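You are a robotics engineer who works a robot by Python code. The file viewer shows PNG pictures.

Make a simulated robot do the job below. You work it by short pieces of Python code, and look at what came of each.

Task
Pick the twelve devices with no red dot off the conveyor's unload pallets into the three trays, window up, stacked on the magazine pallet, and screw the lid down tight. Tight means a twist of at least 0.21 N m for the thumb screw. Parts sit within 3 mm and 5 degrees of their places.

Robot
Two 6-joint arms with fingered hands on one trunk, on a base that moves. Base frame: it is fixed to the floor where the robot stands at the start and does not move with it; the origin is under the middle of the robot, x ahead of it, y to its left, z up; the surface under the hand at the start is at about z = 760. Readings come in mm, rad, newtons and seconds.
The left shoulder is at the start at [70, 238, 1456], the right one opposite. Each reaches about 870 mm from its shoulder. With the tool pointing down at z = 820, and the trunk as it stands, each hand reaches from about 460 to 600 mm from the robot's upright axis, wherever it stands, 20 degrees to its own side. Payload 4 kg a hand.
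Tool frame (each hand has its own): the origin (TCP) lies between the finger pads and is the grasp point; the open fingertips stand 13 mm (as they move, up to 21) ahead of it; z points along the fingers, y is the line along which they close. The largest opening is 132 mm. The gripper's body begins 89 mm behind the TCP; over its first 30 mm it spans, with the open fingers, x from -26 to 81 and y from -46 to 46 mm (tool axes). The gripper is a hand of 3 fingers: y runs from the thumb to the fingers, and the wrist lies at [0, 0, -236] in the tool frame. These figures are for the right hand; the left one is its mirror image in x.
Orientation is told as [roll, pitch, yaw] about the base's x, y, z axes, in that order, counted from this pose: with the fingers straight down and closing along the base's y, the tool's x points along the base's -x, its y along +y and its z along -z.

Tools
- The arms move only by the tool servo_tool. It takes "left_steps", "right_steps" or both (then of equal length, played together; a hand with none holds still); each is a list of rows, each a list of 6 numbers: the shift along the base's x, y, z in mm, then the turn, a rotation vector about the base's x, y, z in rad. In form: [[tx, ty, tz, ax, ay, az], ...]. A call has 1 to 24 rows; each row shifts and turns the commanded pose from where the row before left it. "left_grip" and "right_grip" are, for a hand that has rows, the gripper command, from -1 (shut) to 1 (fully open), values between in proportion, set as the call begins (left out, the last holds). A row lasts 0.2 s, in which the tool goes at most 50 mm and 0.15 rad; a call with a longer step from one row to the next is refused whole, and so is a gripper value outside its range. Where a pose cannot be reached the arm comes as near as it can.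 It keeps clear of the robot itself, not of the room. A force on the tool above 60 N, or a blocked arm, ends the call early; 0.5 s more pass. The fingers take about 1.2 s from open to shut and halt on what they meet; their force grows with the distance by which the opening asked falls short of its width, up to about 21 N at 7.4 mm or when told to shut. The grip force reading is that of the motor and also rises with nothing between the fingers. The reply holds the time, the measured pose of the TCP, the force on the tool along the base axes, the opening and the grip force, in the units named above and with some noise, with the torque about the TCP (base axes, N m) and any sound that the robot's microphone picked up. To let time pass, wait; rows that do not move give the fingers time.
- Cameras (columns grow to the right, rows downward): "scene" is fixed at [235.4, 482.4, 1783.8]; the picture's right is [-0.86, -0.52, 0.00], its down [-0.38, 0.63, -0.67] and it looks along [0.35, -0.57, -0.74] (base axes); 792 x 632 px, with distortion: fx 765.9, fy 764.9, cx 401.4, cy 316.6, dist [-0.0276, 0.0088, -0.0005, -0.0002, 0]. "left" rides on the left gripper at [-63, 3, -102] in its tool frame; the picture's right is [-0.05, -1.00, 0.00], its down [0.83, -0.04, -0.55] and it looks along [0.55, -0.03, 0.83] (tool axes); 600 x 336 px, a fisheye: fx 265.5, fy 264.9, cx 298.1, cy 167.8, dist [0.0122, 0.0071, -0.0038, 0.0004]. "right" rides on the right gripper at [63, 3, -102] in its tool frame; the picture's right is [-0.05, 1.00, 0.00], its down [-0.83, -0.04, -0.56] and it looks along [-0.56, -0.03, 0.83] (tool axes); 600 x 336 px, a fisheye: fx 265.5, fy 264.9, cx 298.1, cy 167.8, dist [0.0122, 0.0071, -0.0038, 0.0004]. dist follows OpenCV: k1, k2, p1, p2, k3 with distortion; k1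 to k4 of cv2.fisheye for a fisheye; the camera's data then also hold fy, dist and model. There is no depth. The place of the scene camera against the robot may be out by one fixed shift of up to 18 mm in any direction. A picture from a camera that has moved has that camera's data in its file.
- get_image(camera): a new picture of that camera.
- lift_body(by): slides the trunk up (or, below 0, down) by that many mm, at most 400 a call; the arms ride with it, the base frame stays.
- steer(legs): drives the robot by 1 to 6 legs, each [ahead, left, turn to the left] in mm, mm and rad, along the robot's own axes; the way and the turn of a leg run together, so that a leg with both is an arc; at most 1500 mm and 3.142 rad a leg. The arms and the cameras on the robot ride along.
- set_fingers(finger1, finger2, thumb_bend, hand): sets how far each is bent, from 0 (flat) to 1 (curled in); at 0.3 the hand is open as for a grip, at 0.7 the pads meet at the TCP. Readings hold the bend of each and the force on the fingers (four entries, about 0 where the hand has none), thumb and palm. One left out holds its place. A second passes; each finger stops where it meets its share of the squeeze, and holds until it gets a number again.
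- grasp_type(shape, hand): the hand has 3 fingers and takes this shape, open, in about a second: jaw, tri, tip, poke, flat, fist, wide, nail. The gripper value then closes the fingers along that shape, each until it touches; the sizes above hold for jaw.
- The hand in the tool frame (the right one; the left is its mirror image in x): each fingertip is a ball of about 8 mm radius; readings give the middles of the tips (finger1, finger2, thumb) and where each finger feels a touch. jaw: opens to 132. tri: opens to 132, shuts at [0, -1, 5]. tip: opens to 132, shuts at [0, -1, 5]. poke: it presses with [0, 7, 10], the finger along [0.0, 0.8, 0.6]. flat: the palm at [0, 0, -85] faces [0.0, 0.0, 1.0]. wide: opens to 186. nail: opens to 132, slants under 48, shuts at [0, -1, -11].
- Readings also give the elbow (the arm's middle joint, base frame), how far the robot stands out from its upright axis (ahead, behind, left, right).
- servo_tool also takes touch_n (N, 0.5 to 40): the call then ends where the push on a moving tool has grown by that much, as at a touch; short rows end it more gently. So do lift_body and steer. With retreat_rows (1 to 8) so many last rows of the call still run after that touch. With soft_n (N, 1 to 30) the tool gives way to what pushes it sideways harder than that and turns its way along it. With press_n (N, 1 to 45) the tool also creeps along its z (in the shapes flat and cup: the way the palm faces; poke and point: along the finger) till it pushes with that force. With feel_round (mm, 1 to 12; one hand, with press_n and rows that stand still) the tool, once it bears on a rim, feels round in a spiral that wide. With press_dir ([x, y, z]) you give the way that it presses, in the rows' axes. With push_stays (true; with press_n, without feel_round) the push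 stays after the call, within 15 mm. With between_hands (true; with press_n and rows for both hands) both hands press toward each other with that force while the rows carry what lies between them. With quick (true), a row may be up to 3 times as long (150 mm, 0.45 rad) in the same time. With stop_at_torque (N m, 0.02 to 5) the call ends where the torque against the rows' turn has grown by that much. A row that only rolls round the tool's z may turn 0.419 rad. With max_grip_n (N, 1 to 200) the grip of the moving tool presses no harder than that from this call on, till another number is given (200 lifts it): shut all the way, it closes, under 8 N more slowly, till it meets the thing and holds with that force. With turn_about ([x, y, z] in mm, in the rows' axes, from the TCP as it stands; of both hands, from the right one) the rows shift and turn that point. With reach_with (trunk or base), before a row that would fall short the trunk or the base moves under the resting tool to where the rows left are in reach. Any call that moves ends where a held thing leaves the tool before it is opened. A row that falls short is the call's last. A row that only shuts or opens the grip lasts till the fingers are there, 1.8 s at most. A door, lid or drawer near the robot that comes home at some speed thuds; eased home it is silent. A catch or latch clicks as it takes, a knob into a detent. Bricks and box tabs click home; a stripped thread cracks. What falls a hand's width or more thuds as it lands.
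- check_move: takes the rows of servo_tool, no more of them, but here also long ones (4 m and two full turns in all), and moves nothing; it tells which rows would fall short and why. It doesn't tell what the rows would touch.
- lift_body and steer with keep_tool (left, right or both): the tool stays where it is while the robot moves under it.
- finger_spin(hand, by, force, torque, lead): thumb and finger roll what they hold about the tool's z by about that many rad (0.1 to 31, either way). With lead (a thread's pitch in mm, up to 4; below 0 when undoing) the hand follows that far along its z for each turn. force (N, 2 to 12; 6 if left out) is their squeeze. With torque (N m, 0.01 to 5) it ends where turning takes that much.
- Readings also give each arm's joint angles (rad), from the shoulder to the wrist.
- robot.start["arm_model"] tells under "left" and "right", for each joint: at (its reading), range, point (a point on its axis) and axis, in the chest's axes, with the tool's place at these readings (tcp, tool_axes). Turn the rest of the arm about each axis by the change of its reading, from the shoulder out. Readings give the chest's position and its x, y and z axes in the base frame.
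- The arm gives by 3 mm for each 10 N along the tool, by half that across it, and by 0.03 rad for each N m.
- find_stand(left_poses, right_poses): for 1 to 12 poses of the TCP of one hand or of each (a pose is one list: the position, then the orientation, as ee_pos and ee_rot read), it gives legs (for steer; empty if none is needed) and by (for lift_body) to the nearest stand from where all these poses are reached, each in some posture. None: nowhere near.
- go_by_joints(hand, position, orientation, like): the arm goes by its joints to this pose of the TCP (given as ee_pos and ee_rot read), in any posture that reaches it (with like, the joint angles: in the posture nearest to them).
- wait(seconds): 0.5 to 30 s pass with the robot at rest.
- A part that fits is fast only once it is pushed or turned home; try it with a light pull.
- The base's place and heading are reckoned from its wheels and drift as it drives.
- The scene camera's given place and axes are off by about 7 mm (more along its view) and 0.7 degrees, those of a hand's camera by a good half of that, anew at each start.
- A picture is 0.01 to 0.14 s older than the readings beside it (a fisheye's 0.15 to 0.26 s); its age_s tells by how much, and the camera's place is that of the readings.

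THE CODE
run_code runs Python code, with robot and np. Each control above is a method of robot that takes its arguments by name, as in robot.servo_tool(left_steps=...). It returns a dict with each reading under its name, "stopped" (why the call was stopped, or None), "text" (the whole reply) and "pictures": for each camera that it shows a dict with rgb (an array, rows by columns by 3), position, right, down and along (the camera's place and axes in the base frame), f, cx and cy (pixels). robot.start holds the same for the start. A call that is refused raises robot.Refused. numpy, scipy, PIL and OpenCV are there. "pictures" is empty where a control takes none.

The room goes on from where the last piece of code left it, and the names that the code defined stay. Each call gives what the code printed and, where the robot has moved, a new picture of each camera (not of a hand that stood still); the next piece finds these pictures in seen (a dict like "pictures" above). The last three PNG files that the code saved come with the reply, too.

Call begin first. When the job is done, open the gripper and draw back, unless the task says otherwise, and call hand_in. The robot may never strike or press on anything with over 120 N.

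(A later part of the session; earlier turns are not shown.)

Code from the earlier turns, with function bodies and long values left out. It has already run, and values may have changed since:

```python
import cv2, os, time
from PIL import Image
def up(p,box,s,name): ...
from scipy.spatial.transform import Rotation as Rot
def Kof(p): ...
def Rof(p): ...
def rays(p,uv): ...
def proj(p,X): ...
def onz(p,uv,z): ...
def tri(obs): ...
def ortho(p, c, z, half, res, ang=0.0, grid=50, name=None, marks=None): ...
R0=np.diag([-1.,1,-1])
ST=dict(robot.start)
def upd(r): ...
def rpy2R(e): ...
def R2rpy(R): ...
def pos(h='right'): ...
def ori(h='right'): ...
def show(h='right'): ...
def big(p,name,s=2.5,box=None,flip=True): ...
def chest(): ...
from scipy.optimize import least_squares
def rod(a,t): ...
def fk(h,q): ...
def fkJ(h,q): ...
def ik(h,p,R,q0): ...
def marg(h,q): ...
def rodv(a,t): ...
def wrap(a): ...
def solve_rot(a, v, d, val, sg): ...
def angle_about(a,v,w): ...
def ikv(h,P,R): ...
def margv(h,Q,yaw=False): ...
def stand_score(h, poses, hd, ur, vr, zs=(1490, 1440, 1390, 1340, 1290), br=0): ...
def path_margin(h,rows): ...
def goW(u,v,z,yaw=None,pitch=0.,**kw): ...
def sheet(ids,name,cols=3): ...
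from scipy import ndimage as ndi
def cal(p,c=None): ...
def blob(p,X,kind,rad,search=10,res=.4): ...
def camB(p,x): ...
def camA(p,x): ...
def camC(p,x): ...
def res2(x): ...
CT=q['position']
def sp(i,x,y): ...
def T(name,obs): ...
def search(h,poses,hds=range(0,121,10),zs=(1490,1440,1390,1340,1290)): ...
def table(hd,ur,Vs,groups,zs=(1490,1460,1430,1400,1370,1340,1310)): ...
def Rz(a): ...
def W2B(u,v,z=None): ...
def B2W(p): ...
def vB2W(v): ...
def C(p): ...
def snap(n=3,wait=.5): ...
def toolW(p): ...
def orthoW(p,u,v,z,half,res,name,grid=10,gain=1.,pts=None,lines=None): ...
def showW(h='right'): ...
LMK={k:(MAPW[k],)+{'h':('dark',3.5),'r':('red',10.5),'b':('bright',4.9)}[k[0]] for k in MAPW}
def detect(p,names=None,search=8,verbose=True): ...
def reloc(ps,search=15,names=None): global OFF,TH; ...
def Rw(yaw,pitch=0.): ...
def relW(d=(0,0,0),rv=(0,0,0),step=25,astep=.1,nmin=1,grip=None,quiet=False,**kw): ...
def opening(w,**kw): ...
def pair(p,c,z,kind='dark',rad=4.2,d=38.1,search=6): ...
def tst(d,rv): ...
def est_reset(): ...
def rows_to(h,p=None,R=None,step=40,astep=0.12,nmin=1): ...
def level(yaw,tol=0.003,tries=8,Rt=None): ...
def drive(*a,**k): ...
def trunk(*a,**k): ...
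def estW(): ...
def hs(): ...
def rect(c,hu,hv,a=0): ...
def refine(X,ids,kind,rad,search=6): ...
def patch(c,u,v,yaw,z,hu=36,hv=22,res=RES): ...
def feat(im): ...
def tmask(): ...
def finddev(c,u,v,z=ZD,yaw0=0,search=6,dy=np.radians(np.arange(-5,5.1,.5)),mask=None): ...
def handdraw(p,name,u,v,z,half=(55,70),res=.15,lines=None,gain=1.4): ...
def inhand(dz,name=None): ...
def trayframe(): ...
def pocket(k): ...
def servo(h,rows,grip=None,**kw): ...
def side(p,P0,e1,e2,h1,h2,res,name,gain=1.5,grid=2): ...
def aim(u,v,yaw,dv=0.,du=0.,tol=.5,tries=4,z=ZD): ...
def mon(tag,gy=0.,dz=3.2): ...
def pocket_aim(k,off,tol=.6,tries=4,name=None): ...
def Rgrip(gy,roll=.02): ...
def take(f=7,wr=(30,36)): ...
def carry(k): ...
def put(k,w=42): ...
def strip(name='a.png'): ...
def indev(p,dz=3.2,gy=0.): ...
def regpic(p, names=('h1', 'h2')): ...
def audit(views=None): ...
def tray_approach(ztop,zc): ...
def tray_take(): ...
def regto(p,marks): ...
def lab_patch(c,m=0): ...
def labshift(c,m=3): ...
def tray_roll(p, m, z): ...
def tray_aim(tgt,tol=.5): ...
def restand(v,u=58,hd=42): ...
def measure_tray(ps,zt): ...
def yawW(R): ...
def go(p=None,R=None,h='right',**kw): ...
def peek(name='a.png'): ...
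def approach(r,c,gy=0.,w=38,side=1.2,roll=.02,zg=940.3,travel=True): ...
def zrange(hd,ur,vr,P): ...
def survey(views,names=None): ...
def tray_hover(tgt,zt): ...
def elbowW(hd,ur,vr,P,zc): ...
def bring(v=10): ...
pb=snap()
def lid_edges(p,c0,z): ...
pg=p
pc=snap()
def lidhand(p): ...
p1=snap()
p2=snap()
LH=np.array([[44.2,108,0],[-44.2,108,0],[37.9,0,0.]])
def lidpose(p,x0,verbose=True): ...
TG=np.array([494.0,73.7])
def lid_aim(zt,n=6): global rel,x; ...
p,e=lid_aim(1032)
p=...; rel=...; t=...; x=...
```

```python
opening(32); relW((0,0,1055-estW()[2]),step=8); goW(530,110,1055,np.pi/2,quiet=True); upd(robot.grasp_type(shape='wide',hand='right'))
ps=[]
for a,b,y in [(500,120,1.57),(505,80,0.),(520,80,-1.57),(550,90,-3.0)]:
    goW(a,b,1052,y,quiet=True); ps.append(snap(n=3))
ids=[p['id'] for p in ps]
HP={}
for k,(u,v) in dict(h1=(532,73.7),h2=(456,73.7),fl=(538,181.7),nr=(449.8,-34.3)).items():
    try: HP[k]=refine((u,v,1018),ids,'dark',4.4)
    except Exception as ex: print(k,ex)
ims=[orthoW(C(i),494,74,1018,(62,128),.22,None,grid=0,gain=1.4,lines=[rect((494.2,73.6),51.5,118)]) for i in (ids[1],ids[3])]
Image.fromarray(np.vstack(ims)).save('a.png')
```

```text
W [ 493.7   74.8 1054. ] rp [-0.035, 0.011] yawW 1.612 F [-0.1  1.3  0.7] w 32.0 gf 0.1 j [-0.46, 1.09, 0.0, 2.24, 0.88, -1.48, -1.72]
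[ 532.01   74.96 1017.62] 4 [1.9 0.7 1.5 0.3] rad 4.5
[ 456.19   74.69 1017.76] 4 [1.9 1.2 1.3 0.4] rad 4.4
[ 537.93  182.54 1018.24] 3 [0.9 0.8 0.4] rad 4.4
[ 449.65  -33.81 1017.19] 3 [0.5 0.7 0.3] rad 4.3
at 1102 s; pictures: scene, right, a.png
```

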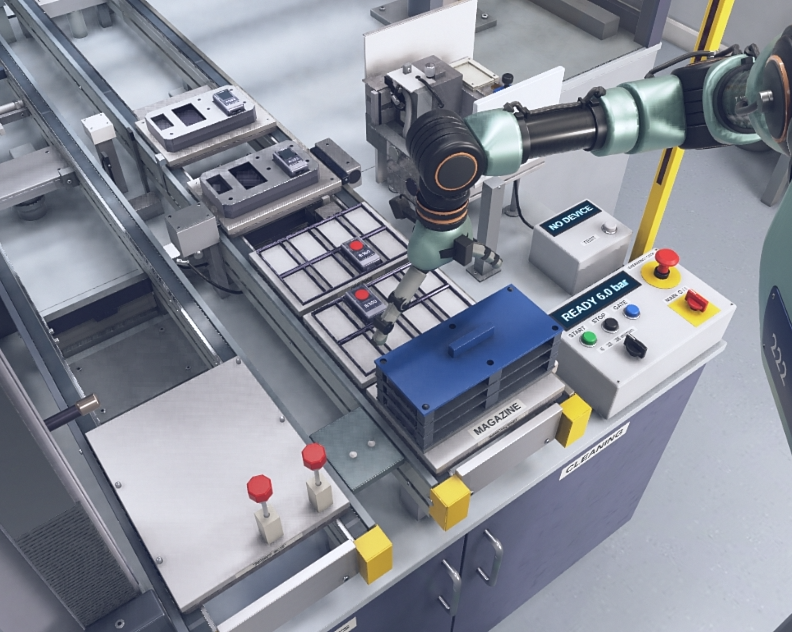

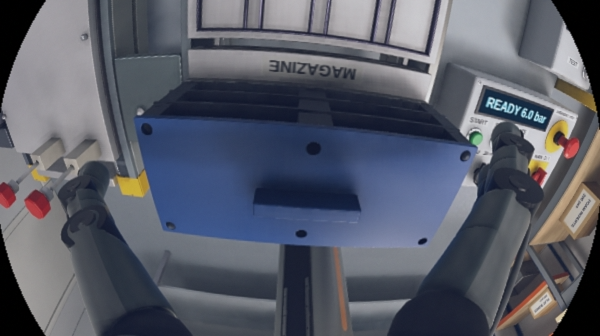

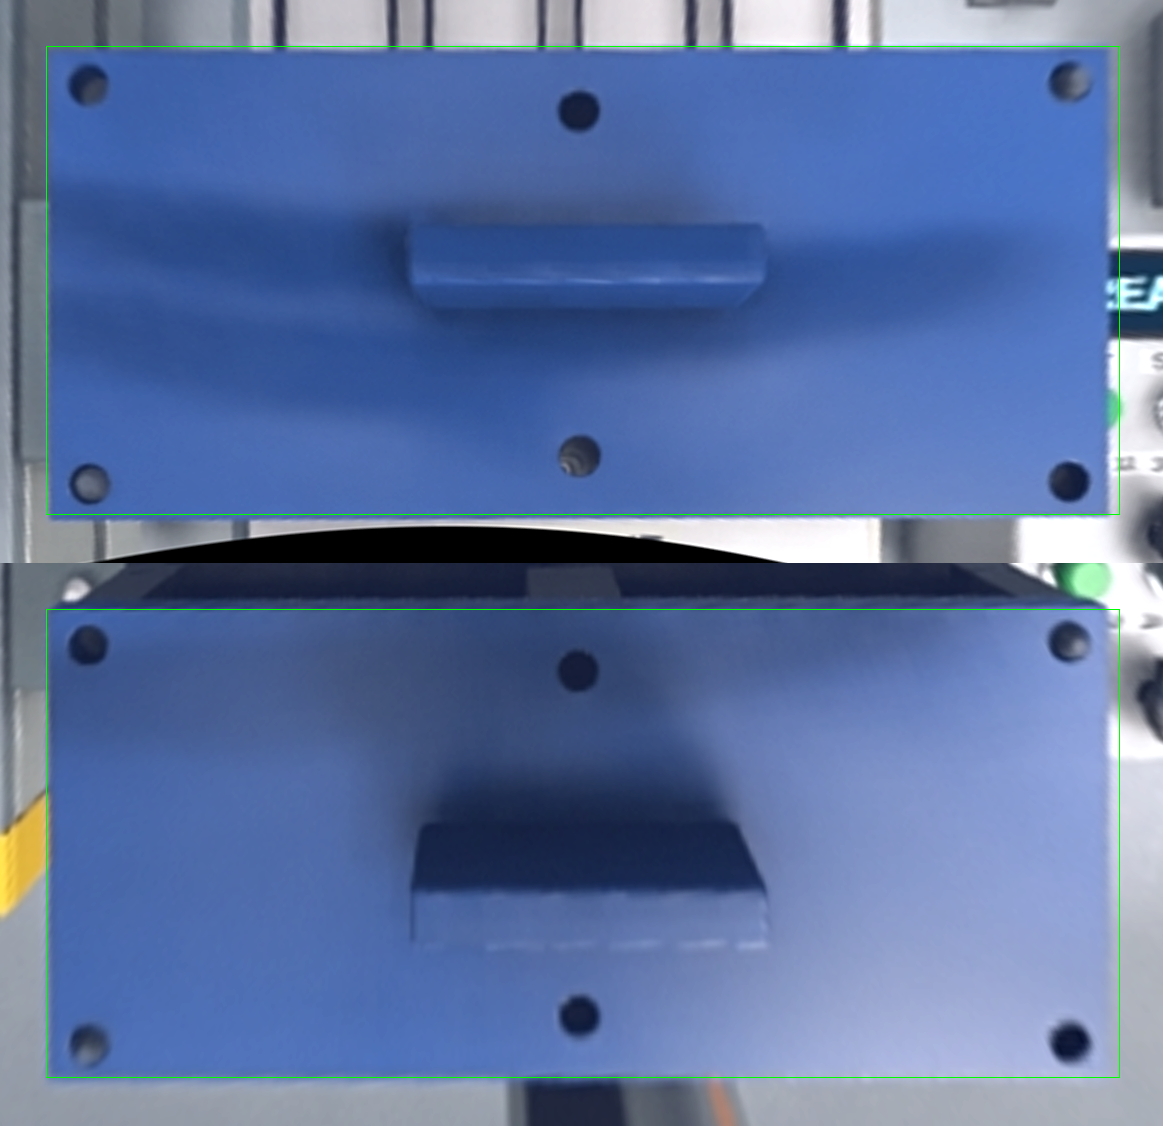

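```python
for k in('h1','h2'): LMK[k]=(np.r_[HP[k][:2],1017.7],'dark',4.4)
goW(560,90,1052,-1.4,quiet=True)
def peek(name='a.png',dz=33):
    zt=LMK['h1'][0][2]; ims=[]; ps=[]
    for k in('h2','h1'):
        u,v,_=LMK[k][0]; o=Rw(0)@CT; goW(u-o[0]-.5,v-o[1],zt+dz,0,quiet=True); p=snap(n=8); ps.append(p); c=C(p); print(c['position'])
        im=ortho(c,(u,v),zt,8,.03,0).astype(float).mean(2); lo,hi=np.percentile(im[im>5],[.5,60]); ims.append(np.clip((im-lo)/(hi-lo)*200,0,255).astype(np.uint8))
    Image.fromarray(np.hstack(ims)).save(name); return ps
pk=peek()
for p_ in ps+pk: detect(p_,search=4)
```

```text
[ 457.37   74.11 1156.82]
[ 532.76   76.27 1155.91]
pic 287  r1(1.2,1.1) r2(0.5,1.4) h1(1.0,0.2) h2(0.9,0.3)
pic 288  r1(0.6,-0.0) r2(0.4,-0.4) h1(-0.3,-0.4) h2(-0.2,-0.6)
pic 289  r1(-0.6,0.9) r2(-0.8,0.9) h1(-0.7,0.5) h2(-0.7,0.5)
pic 290  b2(0.8,1.0) h1(0.0,-0.2) h2(-0.2,-0.2)
pic 291  r1(-0.0,-0.6) r2(-0.6,-0.9) h1(-0.6,-0.8) h2(-1.5,-0.5)
pic 292  r1(-0.6,0.3) r2(-1.1,0.2) h1(-1.3,0.2)
at 1110 s; pictures: scene, right, a.png
```

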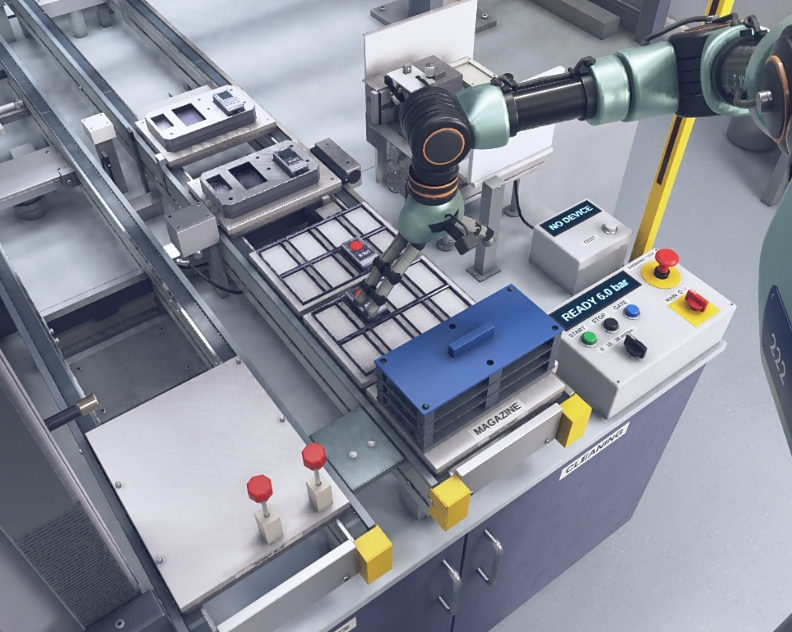

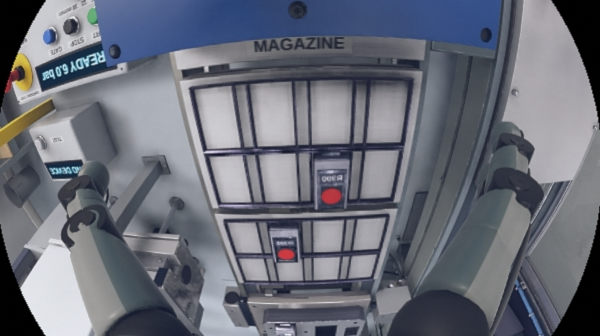

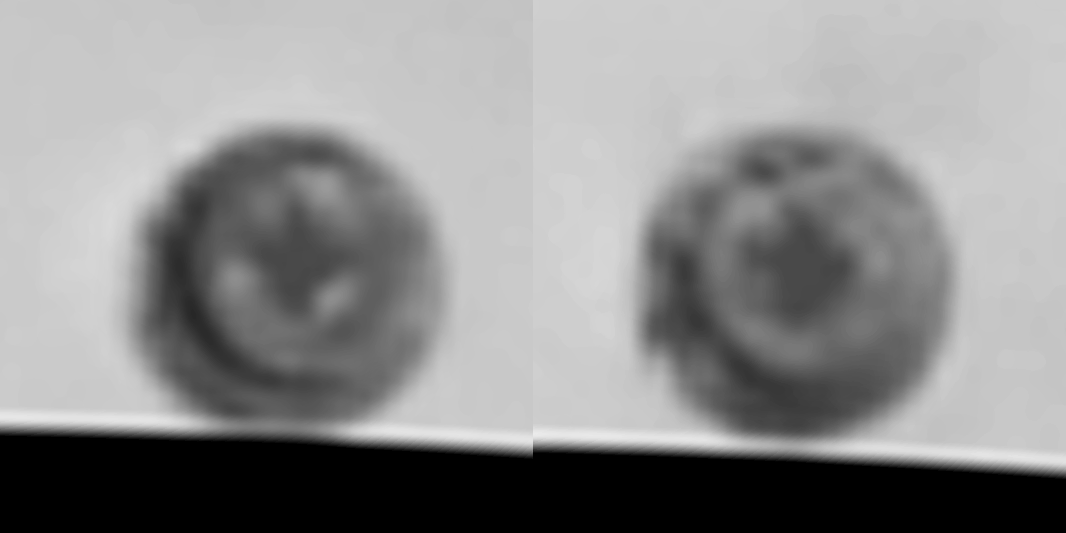

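```python
scr=[[(460,332,1022),(460,332,1078),(460,402,1022),(460,402,1078),(470,270,1078),(470,230,1130),(456,150,1130),(456,74,1030),(456,74,1130),(532,74,1030),(532,74,1130)]]
for hd in range(10,56,5):
    a=np.radians(hd); U,V=np.meshgrid(np.arange(-330,60,10.),np.arange(0,760,15.),indexing='ij')
    sc=stand_score('right',scr,a,U,V,(1485,)); i=np.unravel_index(sc.argmax(),sc.shape); print(hd,round(sc[i],2),U[i],V[i],'cells>0.05:',(sc>.05).sum())
# screw head outline
for i,(u,v) in ((38,(460.2,332.5)),(37,(460,402.1))): pass
ims=[orthoW(C(37),460,402.1,1030.6,22,.08,None,grid=5,gain=1.4),orthoW(C(38),460.2,332.5,1030.6,22,.08,None,grid=5,gain=1.4)]
Image.fromarray(np.hstack(ims)).save('a.png')
c=C(pb)['position']; d=np.array([460,402.1])-c[:2]; d/=np.linalg.norm(d)
side(pb,(460,402.1,985),(d[1],-d[0],0),(0,0,1),30,62,.12,'b.png',gain=1.5,grid=4)
```

```text
10 -0.01 -40.0 660.0 cells>0.05: 0
15 0.01 -130.0 525.0 cells>0.05: 0
20 0.03 -160.0 495.0 cells>0.05: 0
25 0.07 -180.0 465.0 cells>0.05: 3
30 0.09 -200.0 420.0 cells>0.05: 6
35 0.1 -230.0 360.0 cells>0.05: 11
40 0.11 -250.0 300.0 cells>0.05: 10
45 0.07 -250.0 210.0 cells>0.05: 4
50 -0.0 -200.0 105.0 cells>0.05: 0
55 -0.05 -150.0 30.0 cells>0.05: 0
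at 1110 s; pictures: a.png, b.png
```

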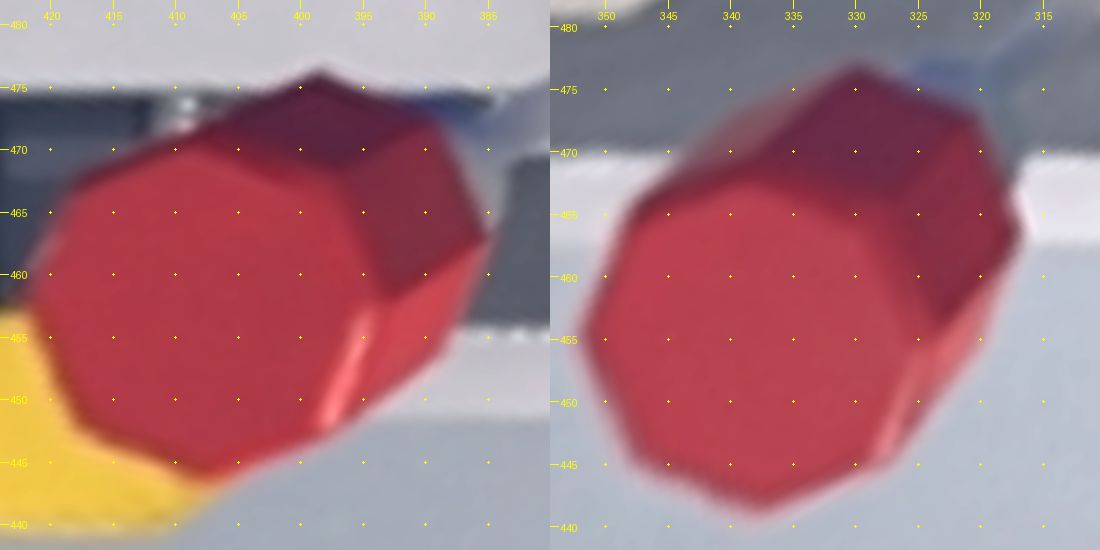

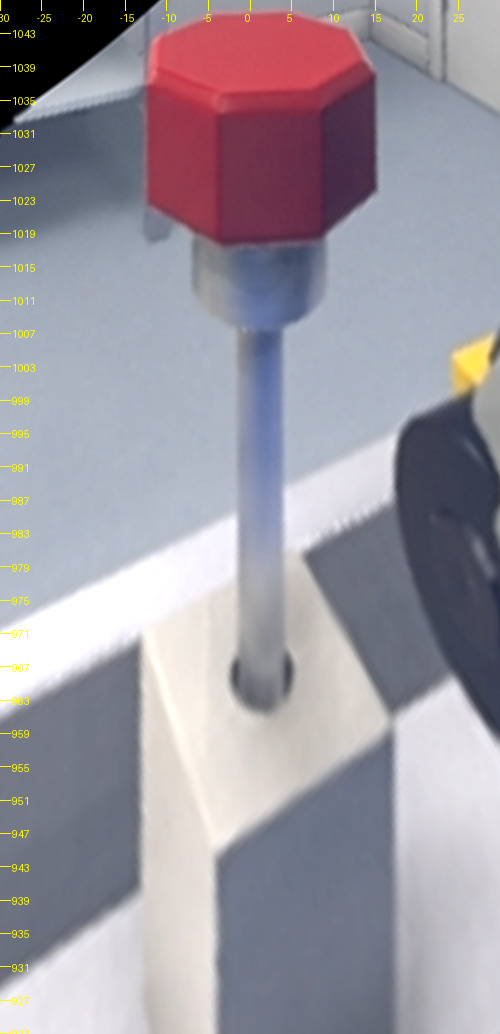

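```python
def jm(hd,ur,vr,P,zc=1485):
    a=np.radians(hd); c,s=np.cos(a),np.sin(a); du,dv=P[0]-ur,P[1]-vr
    Q=ikv('right',np.array([[c*du+s*dv-4,-s*du+c*dv,P[2]-zc]]),R0)[:,0]; m=margv('right',Q); q=Q[m.argmax()]
    return '%5.2f(e%.2f w%.2f)'%(m.max(),q[3],q[5])
Ps=[(460,332,1036),(460,332,1085),(460,402,1036),(460,402,1085),(460,260,1085),(460,220,1138),(456,74,1138),(456,74,1040),(532,74,1138),(532,74,1040)]
for st in [(40,-240,290),(35,-215,350),(38,-220,300),(45,-200,200)]:
    print(st); print('  ',[jm(*st,P) for P in Ps])
```

```text
(40, -240, 290)
   [' 0.27(e1.15 w-1.74)', ' 0.14(e1.26 w-1.87)', ' 0.33(e0.96 w-1.68)', ' 0.19(e1.08 w-1.82)', ' 0.16(e1.37 w-1.85)', ' 0.09(e1.48 w-1.92)', '-1.00(e1.50 wnan)', ' 0.42(e1.33 w1.43)', ' 0.28(e1.05 w-1.73)', ' 0.27(e0.82 w1.52)']
(35, -215, 350)
   [' 0.22(e1.30 w-1.78)', ' 0.10(e1.40 w-1.91)', ' 0.25(e1.16 w-1.76)', ' 0.11(e1.27 w-1.89)', ' 0.14(e1.47 w-1.86)', ' 0.09(e1.56 w-1.92)', '-1.00(e1.51 wnan)', ' 0.40(e1.35 w1.42)', ' 0.27(e1.08 w-1.73)', ' 0.31(e0.86 w1.53)']
(38, -220, 300)
   [' 0.24(e1.24 w-1.77)', ' 0.11(e1.35 w-1.90)', ' 0.28(e1.07 w-1.72)', ' 0.15(e1.18 w-1.86)', ' 0.13(e1.45 w-1.88)', ' 0.06(e1.56 w-1.94)', '-1.00(e1.57 wnan)', ' 0.41(e1.41 w1.43)', ' 0.27(e1.15 w-1.74)', ' 0.40(e0.95 w1.54)']
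(45, -200, 200)
   [' 0.22(e1.25 w-1.78)', ' 0.09(e1.35 w-1.91)', ' 0.30(e1.01 w-1.70)', ' 0.17(e1.13 w-1.84)', ' 0.10(e1.51 w-1.91)', ' 0.03(e1.65 w-1.98)', '-1.00(e1.76 wnan)', ' 0.31(e1.61 w1.33)', ' 0.35(e1.40 w-1.66)', ' 0.47(e1.23 w-1.54)']
at 1110 s; pictures: none, as the robot has not moved
```

```python
for hd in (50,60):
    a=np.radians(hd); U,V=np.meshgrid(np.arange(-300,60,10.),np.arange(-200,600,10.),indexing='ij')
    for n,g in dict(ins=[(456,74,1036),(456,74,1140),(532,74,1036),(532,74,1140)],near=[(456,74,1036),(456,74,1140),(456,130,1140)],far=[(532,74,1036),(532,74,1140),(532,130,1140)],pickR=[(460,332,1036),(460,332,1140)],pickL=[(460,402,1036),(460,402,1140)]).items():
        sc=stand_score('right',[g],a,U,V,(1485,)); i=np.unravel_index(sc.argmax(),sc.shape); print(hd,n,round(sc[i],2),U[i],V[i],'cells>0.15:',(sc>.15).sum(),[jm(hd,U[i],V[i],P) for P in g])
```

```text
50 ins 0.26 -70.0 50.0 cells>0.15: 95 [' 0.33(e2.03 w-1.67)', ' 0.26(e2.21 w1.60)', ' 0.34(e1.78 w-1.66)', ' 0.27(e1.94 w-1.74)']
50 near 0.25 -300.0 170.0 cells>0.15: 35 [' 0.51(e1.13 w1.49)', ' 0.27(e1.32 w1.59)', ' 0.25(e1.30 w-1.76)']
50 far 0.3 -260.0 220.0 cells>0.15: 136 [' 0.30(e0.85 w1.45)', ' 0.30(e1.08 w1.60)', ' 0.30(e1.10 w-1.71)']
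50 pickR 0.34 -300.0 410.0 cells>0.15: 164 [' 0.49(e1.10 w-1.52)', ' 0.34(e1.30 w-1.67)']
50 pickL 0.34 -300.0 480.0 cells>0.15: 164 [' 0.49(e1.10 w-1.52)', ' 0.34(e1.30 w-1.67)']
60 ins 0.29 -70.0 -50.0 cells>0.15: 109 [' 0.31(e1.98 w-1.70)', ' 0.29(e2.15 w-1.72)', ' 0.36(e1.74 w-1.64)', ' 0.29(e1.90 w-1.71)']
60 near 0.23 -290.0 30.0 cells>0.15: 52 [' 0.50(e1.21 w1.48)', ' 0.24(e1.40 w1.56)', ' 0.23(e1.32 w-1.78)']
60 far 0.28 -270.0 80.0 cells>0.15: 137 [' 0.33(e0.88 w1.45)', ' 0.28(e1.11 w1.59)', ' 0.29(e1.05 w-1.72)']
60 pickR 0.35 -300.0 280.0 cells>0.15: 185 [' 0.49(e1.12 w-1.51)', ' 0.35(e1.31 w1.65)']
60 pickL 0.35 -300.0 350.0 cells>0.15: 185 [' 0.49(e1.12 w-1.51)', ' 0.35(e1.31 w1.65)']
at 1110 s; pictures: none, as the robot has not moved
```

```python
DV=np.arange(260,-41,-20.)
print('du\\dv',' '.join('%5d'%d for d in DV))
for du in range(700,479,-20):
    sc=stand_score('right',[[(0,0,1036),(0,0,1142)]],np.radians(60),0*DV-du,-DV,(1485,)); print('%5d'%du,' '.join('%5.2f'%s if s>-.5 else '   --' for s in sc))
```

```text
du\dv   260   240   220   200   180   160   140   120   100    80    60    40    20     0   -20   -40
  700  0.09  0.08  0.07  0.07  0.09  0.11  0.15  0.21  0.29  0.27  0.03    --    --    --    --    --
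  680  0.05  0.04  0.04  0.05  0.07  0.10  0.16  0.23  0.33  0.17    --    --    --    --    --    --
  660  0.02  0.01  0.01  0.03  0.06  0.10  0.16  0.25  0.29    --    --    --    --    --    --    --
  640 -0.01 -0.02 -0.01  0.01  0.04  0.09  0.17  0.28  0.21    --    --    --    --    --    --    --
  620 -0.05 -0.05 -0.04 -0.01  0.03  0.09  0.18  0.31  0.12    --    --    --    --    --    --    --
  600 -0.08 -0.07 -0.06 -0.03  0.01  0.08  0.18  0.33    --    --    --    --    --    --    --    --
  580 -0.11 -0.10 -0.09 -0.06 -0.01  0.07  0.18  0.31    --    --    --    --    --    --    --    --
  560 -0.14 -0.13 -0.12 -0.08 -0.03  0.05  0.17  0.30    --    --    --    --    --    --    --    --
  540 -0.17 -0.16 -0.15 -0.11 -0.06  0.02  0.15  0.30    --    --    --    --    --    --    --    --
  520 -0.20 -0.20 -0.18 -0.15 -0.09 -0.01  0.12  0.32    --    --    --    --    --    --    --    --
  500 -0.23 -0.23 -0.22 -0.19 -0.13 -0.05  0.08  0.27    --    --    --    --    --    --    --    --
  480 -0.26 -0.26 -0.25 -0.23 -0.18 -0.10  0.02  0.22    --    --    --    --    --    --    --    --
at 1110 s; pictures: none, as the robot has not moved
```

```python
print(jm(49.3,5,87,(680,70,1100)))
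goW(680,70,1100,0); drive(-90,202,np.radians(60))
def head(p,u,v,z,search=10):
    # top face of the octagon: fit centre and turn
    c=C(p); res=.2; half=16+search; im=ortho(c,(u,v),z,half,res,0).astype(np.float32)
    g=cv2.GaussianBlur(im[...,0],(0,0),2); red=cv2.GaussianBlur(im[...,0]-im[...,1],(0,0),2)
    gy,gx=np.gradient(g); ry,rx=np.gradient(red); best=None; n=im.shape[0]
    for a in np.radians(np.arange(0,45,1.5)):
        Kx=np.zeros((161,161),np.float32); Ky=Kx.copy()
        for k in range(8):
            th=a+k*np.pi/4; nx,ny=-np.sin(th),-np.cos(th)
            for s in np.linspace(-4.5,4.5,30):
                x_=int(round(80+(HR*nx-s*ny)/res)); y_=int(round(80+(HR*ny+s*nx)/res)); Kx[y_,x_]-=nx; Ky[y_,x_]-=ny
        sc=cv2.matchTemplate(gx+rx,Kx,cv2.TM_CCORR)+cv2.matchTemplate(gy+ry,Ky,cv2.TM_CCORR)
        i,j=np.unravel_index(sc.argmax(),sc.shape)
        if best is None or sc[i,j]>best[0]: best=(sc[i,j],u+half-(i+80.5)*res,v+half-(j+80.5)*res,a)
    return np.array(best[1:]),best[0]
HR=12.6
def octa(x,r=13):
    R_=r/np.cos(np.pi/8); return [(x[0]+R_*np.cos(x[2]+np.pi/8+k*np.pi/4),x[1]+R_*np.sin(x[2]+np.pi/8+k*np.pi/4)) for k in range(9)]
ps=[];ims=[];obs=[]
for u,v,y in [(500,325,0),(470,345,1.57),(480,330,-1.2)]:
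    goW(u,v,1085,y); p=snap(); ps.append(p); x,sc=head(p,460,332.5,1040); print(x,np.degrees(x[2]),sc); obs.append((C(p),proj(C(p),[x[0],x[1],1040])))
    ims.append(orthoW(C(p),460,332.5,1040,26,.1,None,grid=5,gain=1.3,lines=[octa(x,HR)]))
print(tri(obs)); Image.fromarray(np.hstack(ims)).save('a.png')
```

```text
0.34(e1.63 w-1.66)
W [ 679.5   69.4 1098.4] rp [-0.003, 0.003] yawW -0.002 F [0.5 0.  0. ] w 185.4 gf 0.0 j [0.05, 1.05, 0.0, 1.63, 1.05, -1.65, -0.65]
base [-90.   197.27] 60.4007997504857 None
W [ 573.   310.1 1100.3] rp [-0.003, 0.0] yawW 0.185 F [0.2 0.2 0.4] w 185.4 gf 0.1 j [0.04, 1.05, 0.0, 1.63, 1.05, -1.65, -0.65]
W [ 500.5  322.9 1082.7] rp [-0.002, 0.003] yawW -0.003 F [-0.9 -0.6  0.1] w 185.4 gf 0.0 j [-0.06, 0.98, 0.0, 1.86, 0.99, -1.67, -0.27]
[459.5  331.8    0.37] 21.0 2255.0193
W [ 472.   345.2 1084.3] rp [0.002, -0.002] yawW 1.571 F [-0.7  0.4  0.1] w 185.4 gf 0.0 j [-0.01, 0.85, 0.0, 1.92, 0.88, -1.78, -1.82]
[461.5  331.8    0.42] 24.000000000000004 1938.7126
W [ 480.   329.9 1084.3] rp [0.004, -0.003] yawW -1.204 F [ 0.  -0.1 -0.1] w 185.4 gf 0.0 j [-0.07, 0.94, 0.0, 1.92, 0.95, -1.71, 0.97]
[460.1  332.8    0.37] 21.0 2267.754
(array([ 460.42,  332.09, 1038.04]), [array([0.5, 1.1]), array([ 1.7, -0.6]), array([0.6, 0.1])])
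at 1125 s; pictures: scene, right, left, a.png
```

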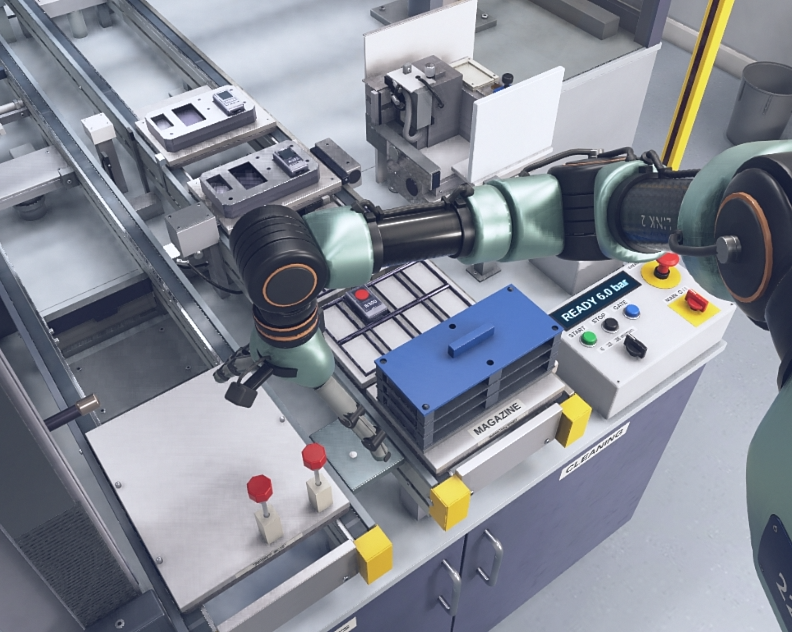

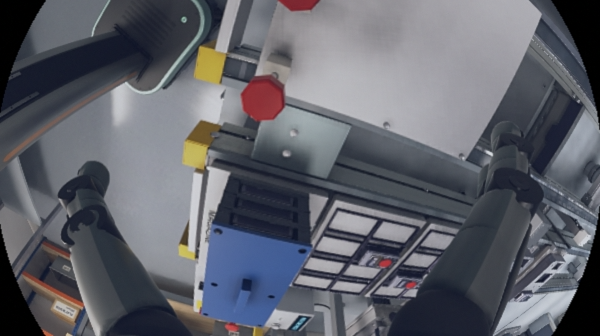

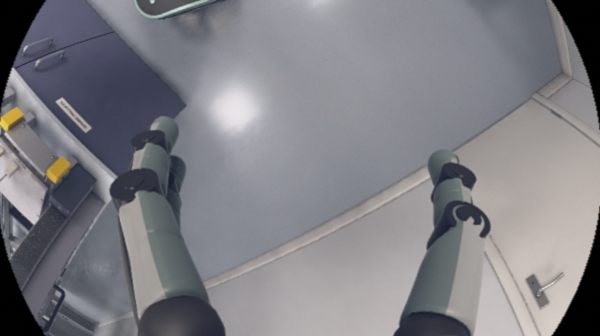

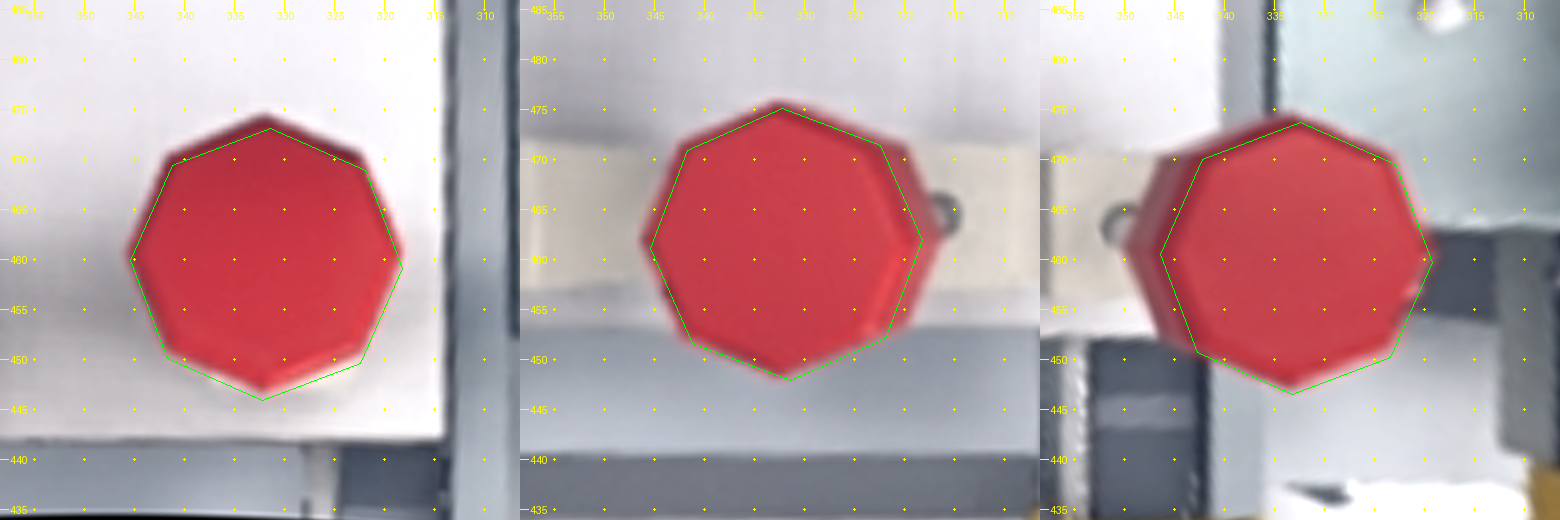

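```python
showW()
p=snap('right') if False else None
```

```text
W [ 480.   330.  1084.3] rp [0.004, -0.003] yawW -1.202 F [0.1 0.1 0. ] w 185.4 gf 0.0 j [-0.07, 0.94, 0.0, 1.92, 0.94, -1.71, 0.97]
at 1125 s; pictures: none, as the robot has not moved
```

```python
p=snap()
big(p,'a.png',2.0)
print(toolW(p))
h,s=head(p,460.4,332.1,1038.5); print(h,np.degrees(h[2]),s)
orthoW(C(p),460,345,1038.5,45,.12,'b.png',grid=10,gain=1.3,pts=[h[:2]])
print(ST['right_fingertips'], ST.keys())
Image.fromarray(robot.get_image(camera='scene')['pictures']['scene']['rgb']).save('c.png')
```

```text
(array([ 480.45,  331.09, 1084.46]), array([[-0.36,  0.93,  0.  ],
       [ 0.93,  0.36, -0.  ],
       [-0.  ,  0.  , -1.  ]]))
[460.1  332.2    0.37] 21.0 2224.8452
[[11.7, 102.2, -13.4], [-11.8, 101.5, -13.2], [-0.4, -102.9, -14.8]] dict_keys(['stopped', 'text', 'time_s', 'left_ee_pos', 'left_ee_rot', 'left_ft_force', 'left_torque', 'left_width', 'left_grip_force', 'left_shape', 'left_bend', 'left_finger forces', 'left_fingertips', 'left_joint angles', 'left_elbow', 'right_ee_pos', 'right_ee_rot', 'right_ft_force', 'right_torque', 'right_width', 'right_grip_force', 'right_shape', 'right_bend', 'right_finger forces', 'right_fingertips', 'right_joint angles', 'right_elbow', 'trunk travel left (down, up)', 'robot x, y, heading', 'stands out', 'chest position', 'chest axes', 'pictures', 'arm_model', "left joints allow a turn about the tool's z of", 'left hand out of reach, approached as far as the arm can', 'right hand out of reach, approached as far as the arm can', "right joints allow a turn about the tool's z of", 'taken', 'left_mean force', 'right_mean force', 'stopped in row 13 (right hand)', 'stopped in row 7 (right hand)', 'stops so far', 'stopped in leg 2', 'right_touch', 'stopped in row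 19 (right hand)', 'stopped in row 4 (right hand)', 'stopped in row 11 (right hand)', 'stopped in row 12 (right hand)', 'stopped in row 16 (right hand)', 'stopped in row 10 (right hand)', 'stopped in row 15 (right hand)'])
at 1125 s; pictures: scene, a.png, b.png, c.png
```

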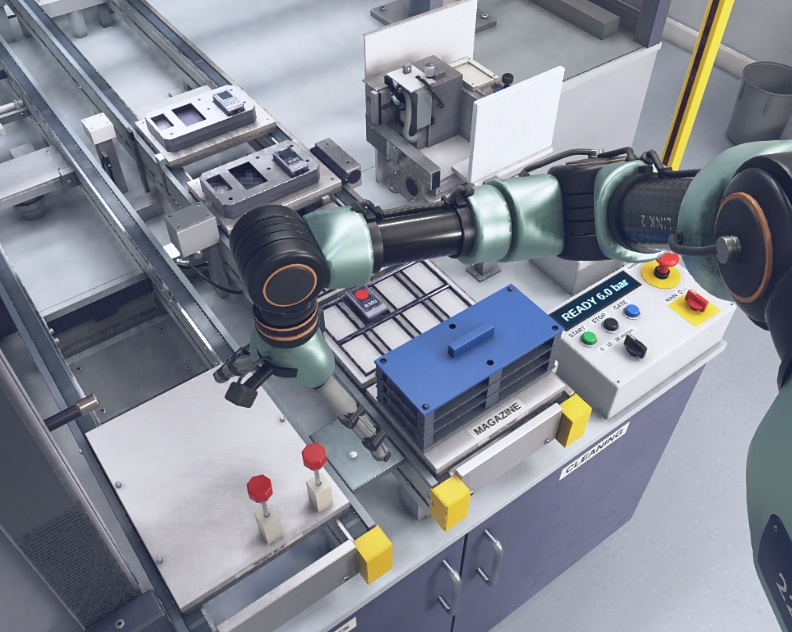

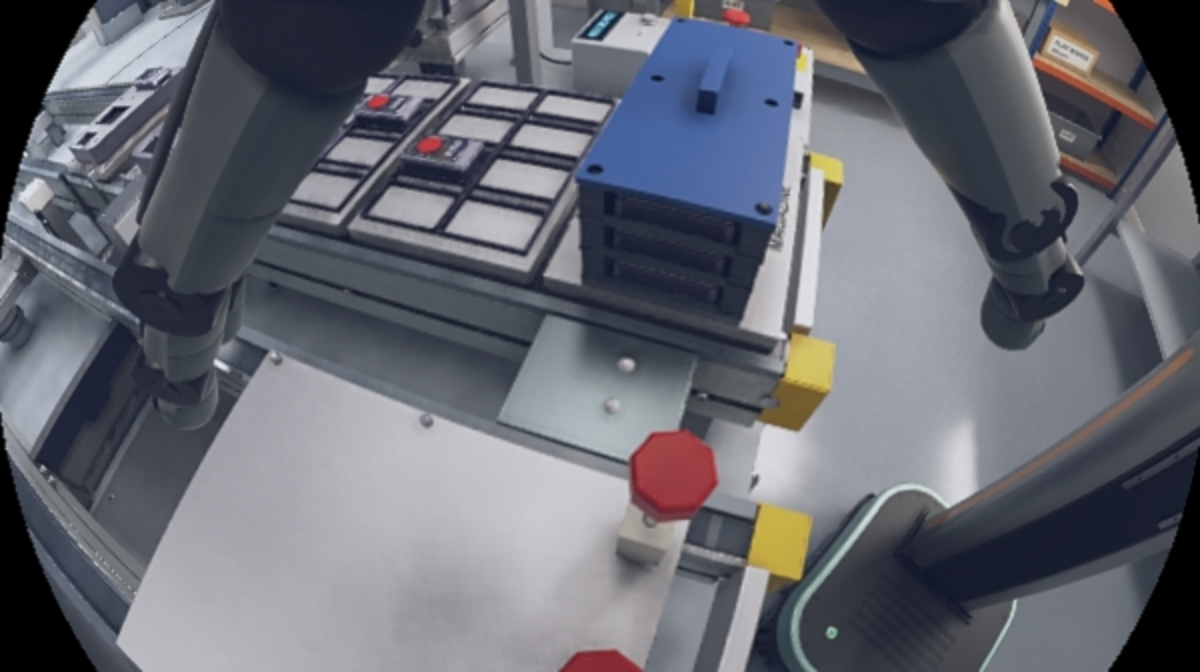

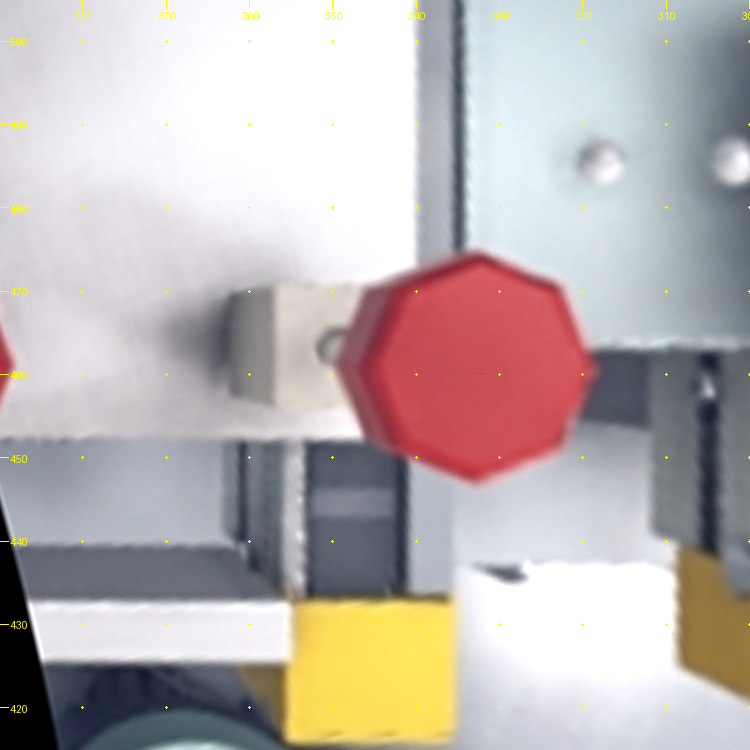

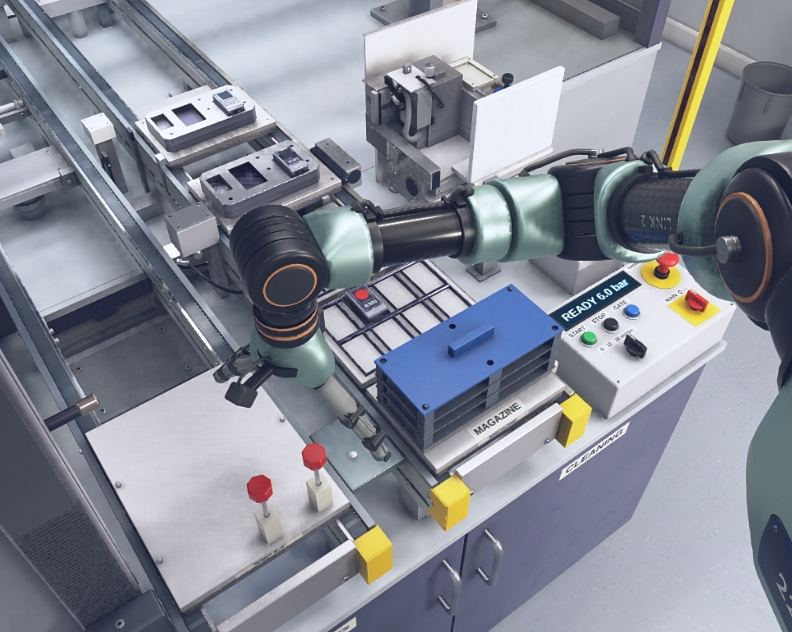

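```python
r=robot.grasp_type(shape='jaw',hand='right'); upd(r)
opening(42)
print(ST['right_fingertips'])
psi=np.radians(-69)
def ydir(psi): return np.array([-np.sin(psi),np.cos(psi)])
S1=np.array([460.1,332.2])
t=S1-1.2*ydir(psi)
goW(t[0],t[1],1062,psi)
level(psi)
p=snap()
print(toolW(p)[0])
for z in (1038,1040):
    h,s=head(p,460.4,332.1,z); print(z,h,np.degrees(h[2]),s)
big(p,'a.png',2.0)
```

```text
[[11.8, 28.1, 3.8], [-10.9, 27.0, 4.5], [0.0, -29.3, 3.6]]
W [ 459.   332.  1063.3] rp [0.004, -0.004] yawW -1.201 F [0.2 0.7 0.3] w 42.5 gf 0.1 j [-0.1, 0.85, 0.0, 1.95, 0.85, -1.72, 0.97]
level 4 [0.0008, 0.0035, 0.0015]
[ 459.75  332.69 1062.3 ]
1038 [461.3  331.4    0.37] 21.0 2272.983
1040 [460.9  332.4    0.37] 21.0 2199.3755
at 1132 s; pictures: scene, right, a.png
```

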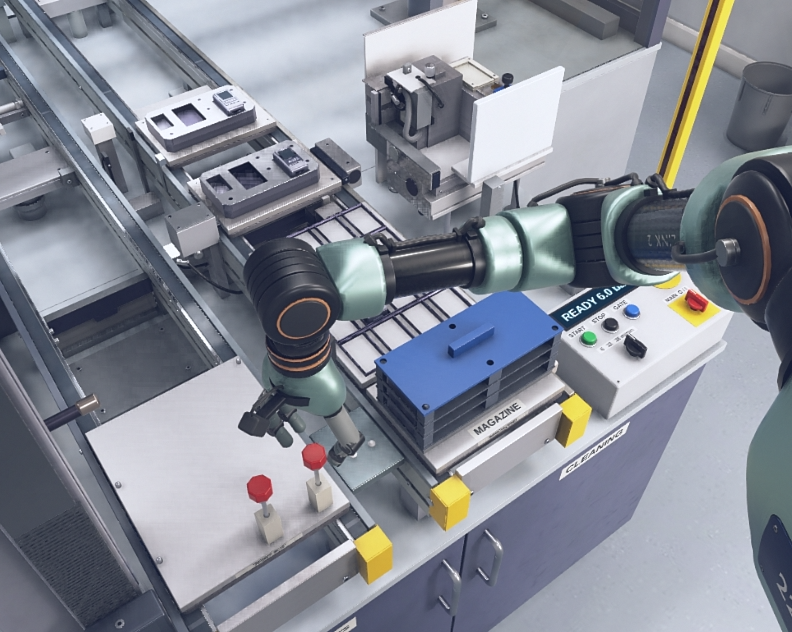

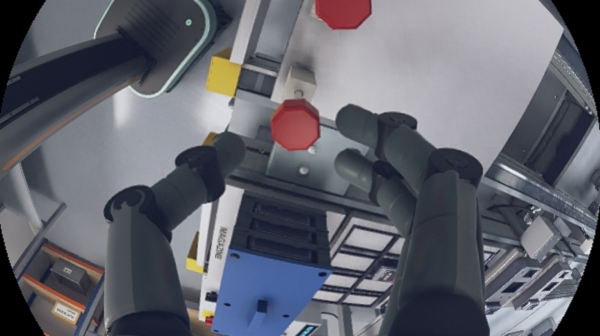

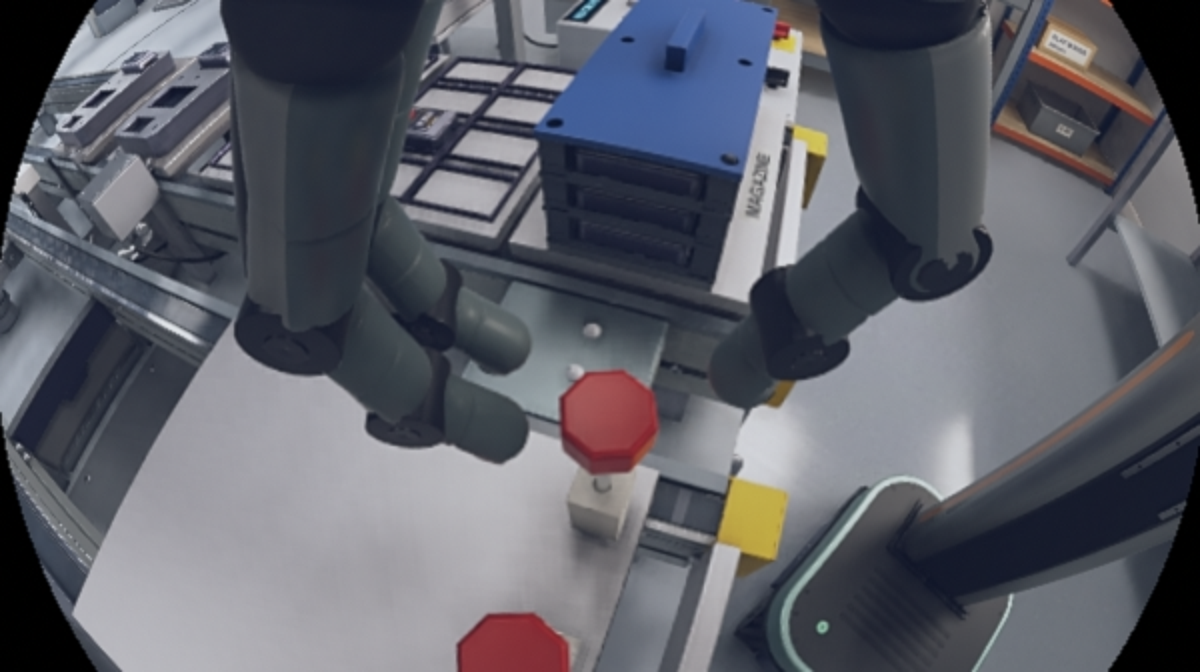

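```python
t=np.array([460.7,332.0])-1.2*ydir(psi)
goW(t[0],t[1],1037,None,step=10)
level(psi)
p=snap()
T,R=toolW(p); print(T)
for z in (1036,1038,1040,1042):
    h,s=head(p,460.4,332.1,z,search=5); print(z,h,np.degrees(h[2]),s, 'tool',R.T@(np.r_[h[:2],z]-T))
big(p,'a.png',4.0,box=(200,60,400,240))
orthoW(C(p),460,332,1038.5,30,.08,'b.png',grid=5,gain=1.3)
print(ST['right_fingertips'])
```

```text
W [ 460.1  331.1 1036.5] rp [-0.003, 0.002] yawW -1.203 F [ 0.2 -0.8  0.4] w 42.5 gf 0.1 j [-0.11, 0.79, 0.0, 1.9, 0.79, -1.69, 0.92]
level 0 [0.0008, 0.0035, 0.0015]
[ 459.28  331.58 1037.13]
1036 [461.5  329.6    0.42] 24.000000000000004 2531.6602 tool [-2.65  1.36  1.12]
1038 [461.1  330.8    0.42] 24.000000000000004 2655.5024 tool [-1.38  1.41 -0.87]
1040 [460.7  332.2    0.42] 24.000000000000004 2600.687 tool [ 0.08  1.54 -2.87]
1042 [460.1  333.4    0.42] 24.000000000000004 2404.8452 tool [ 1.42  1.41 -4.87]
[[12.1, 29.0, 4.7], [-10.9, 27.0, 4.5], [0.0, -29.3, 3.6]]
at 1133 s; pictures: scene, right, a.png, b.png
```

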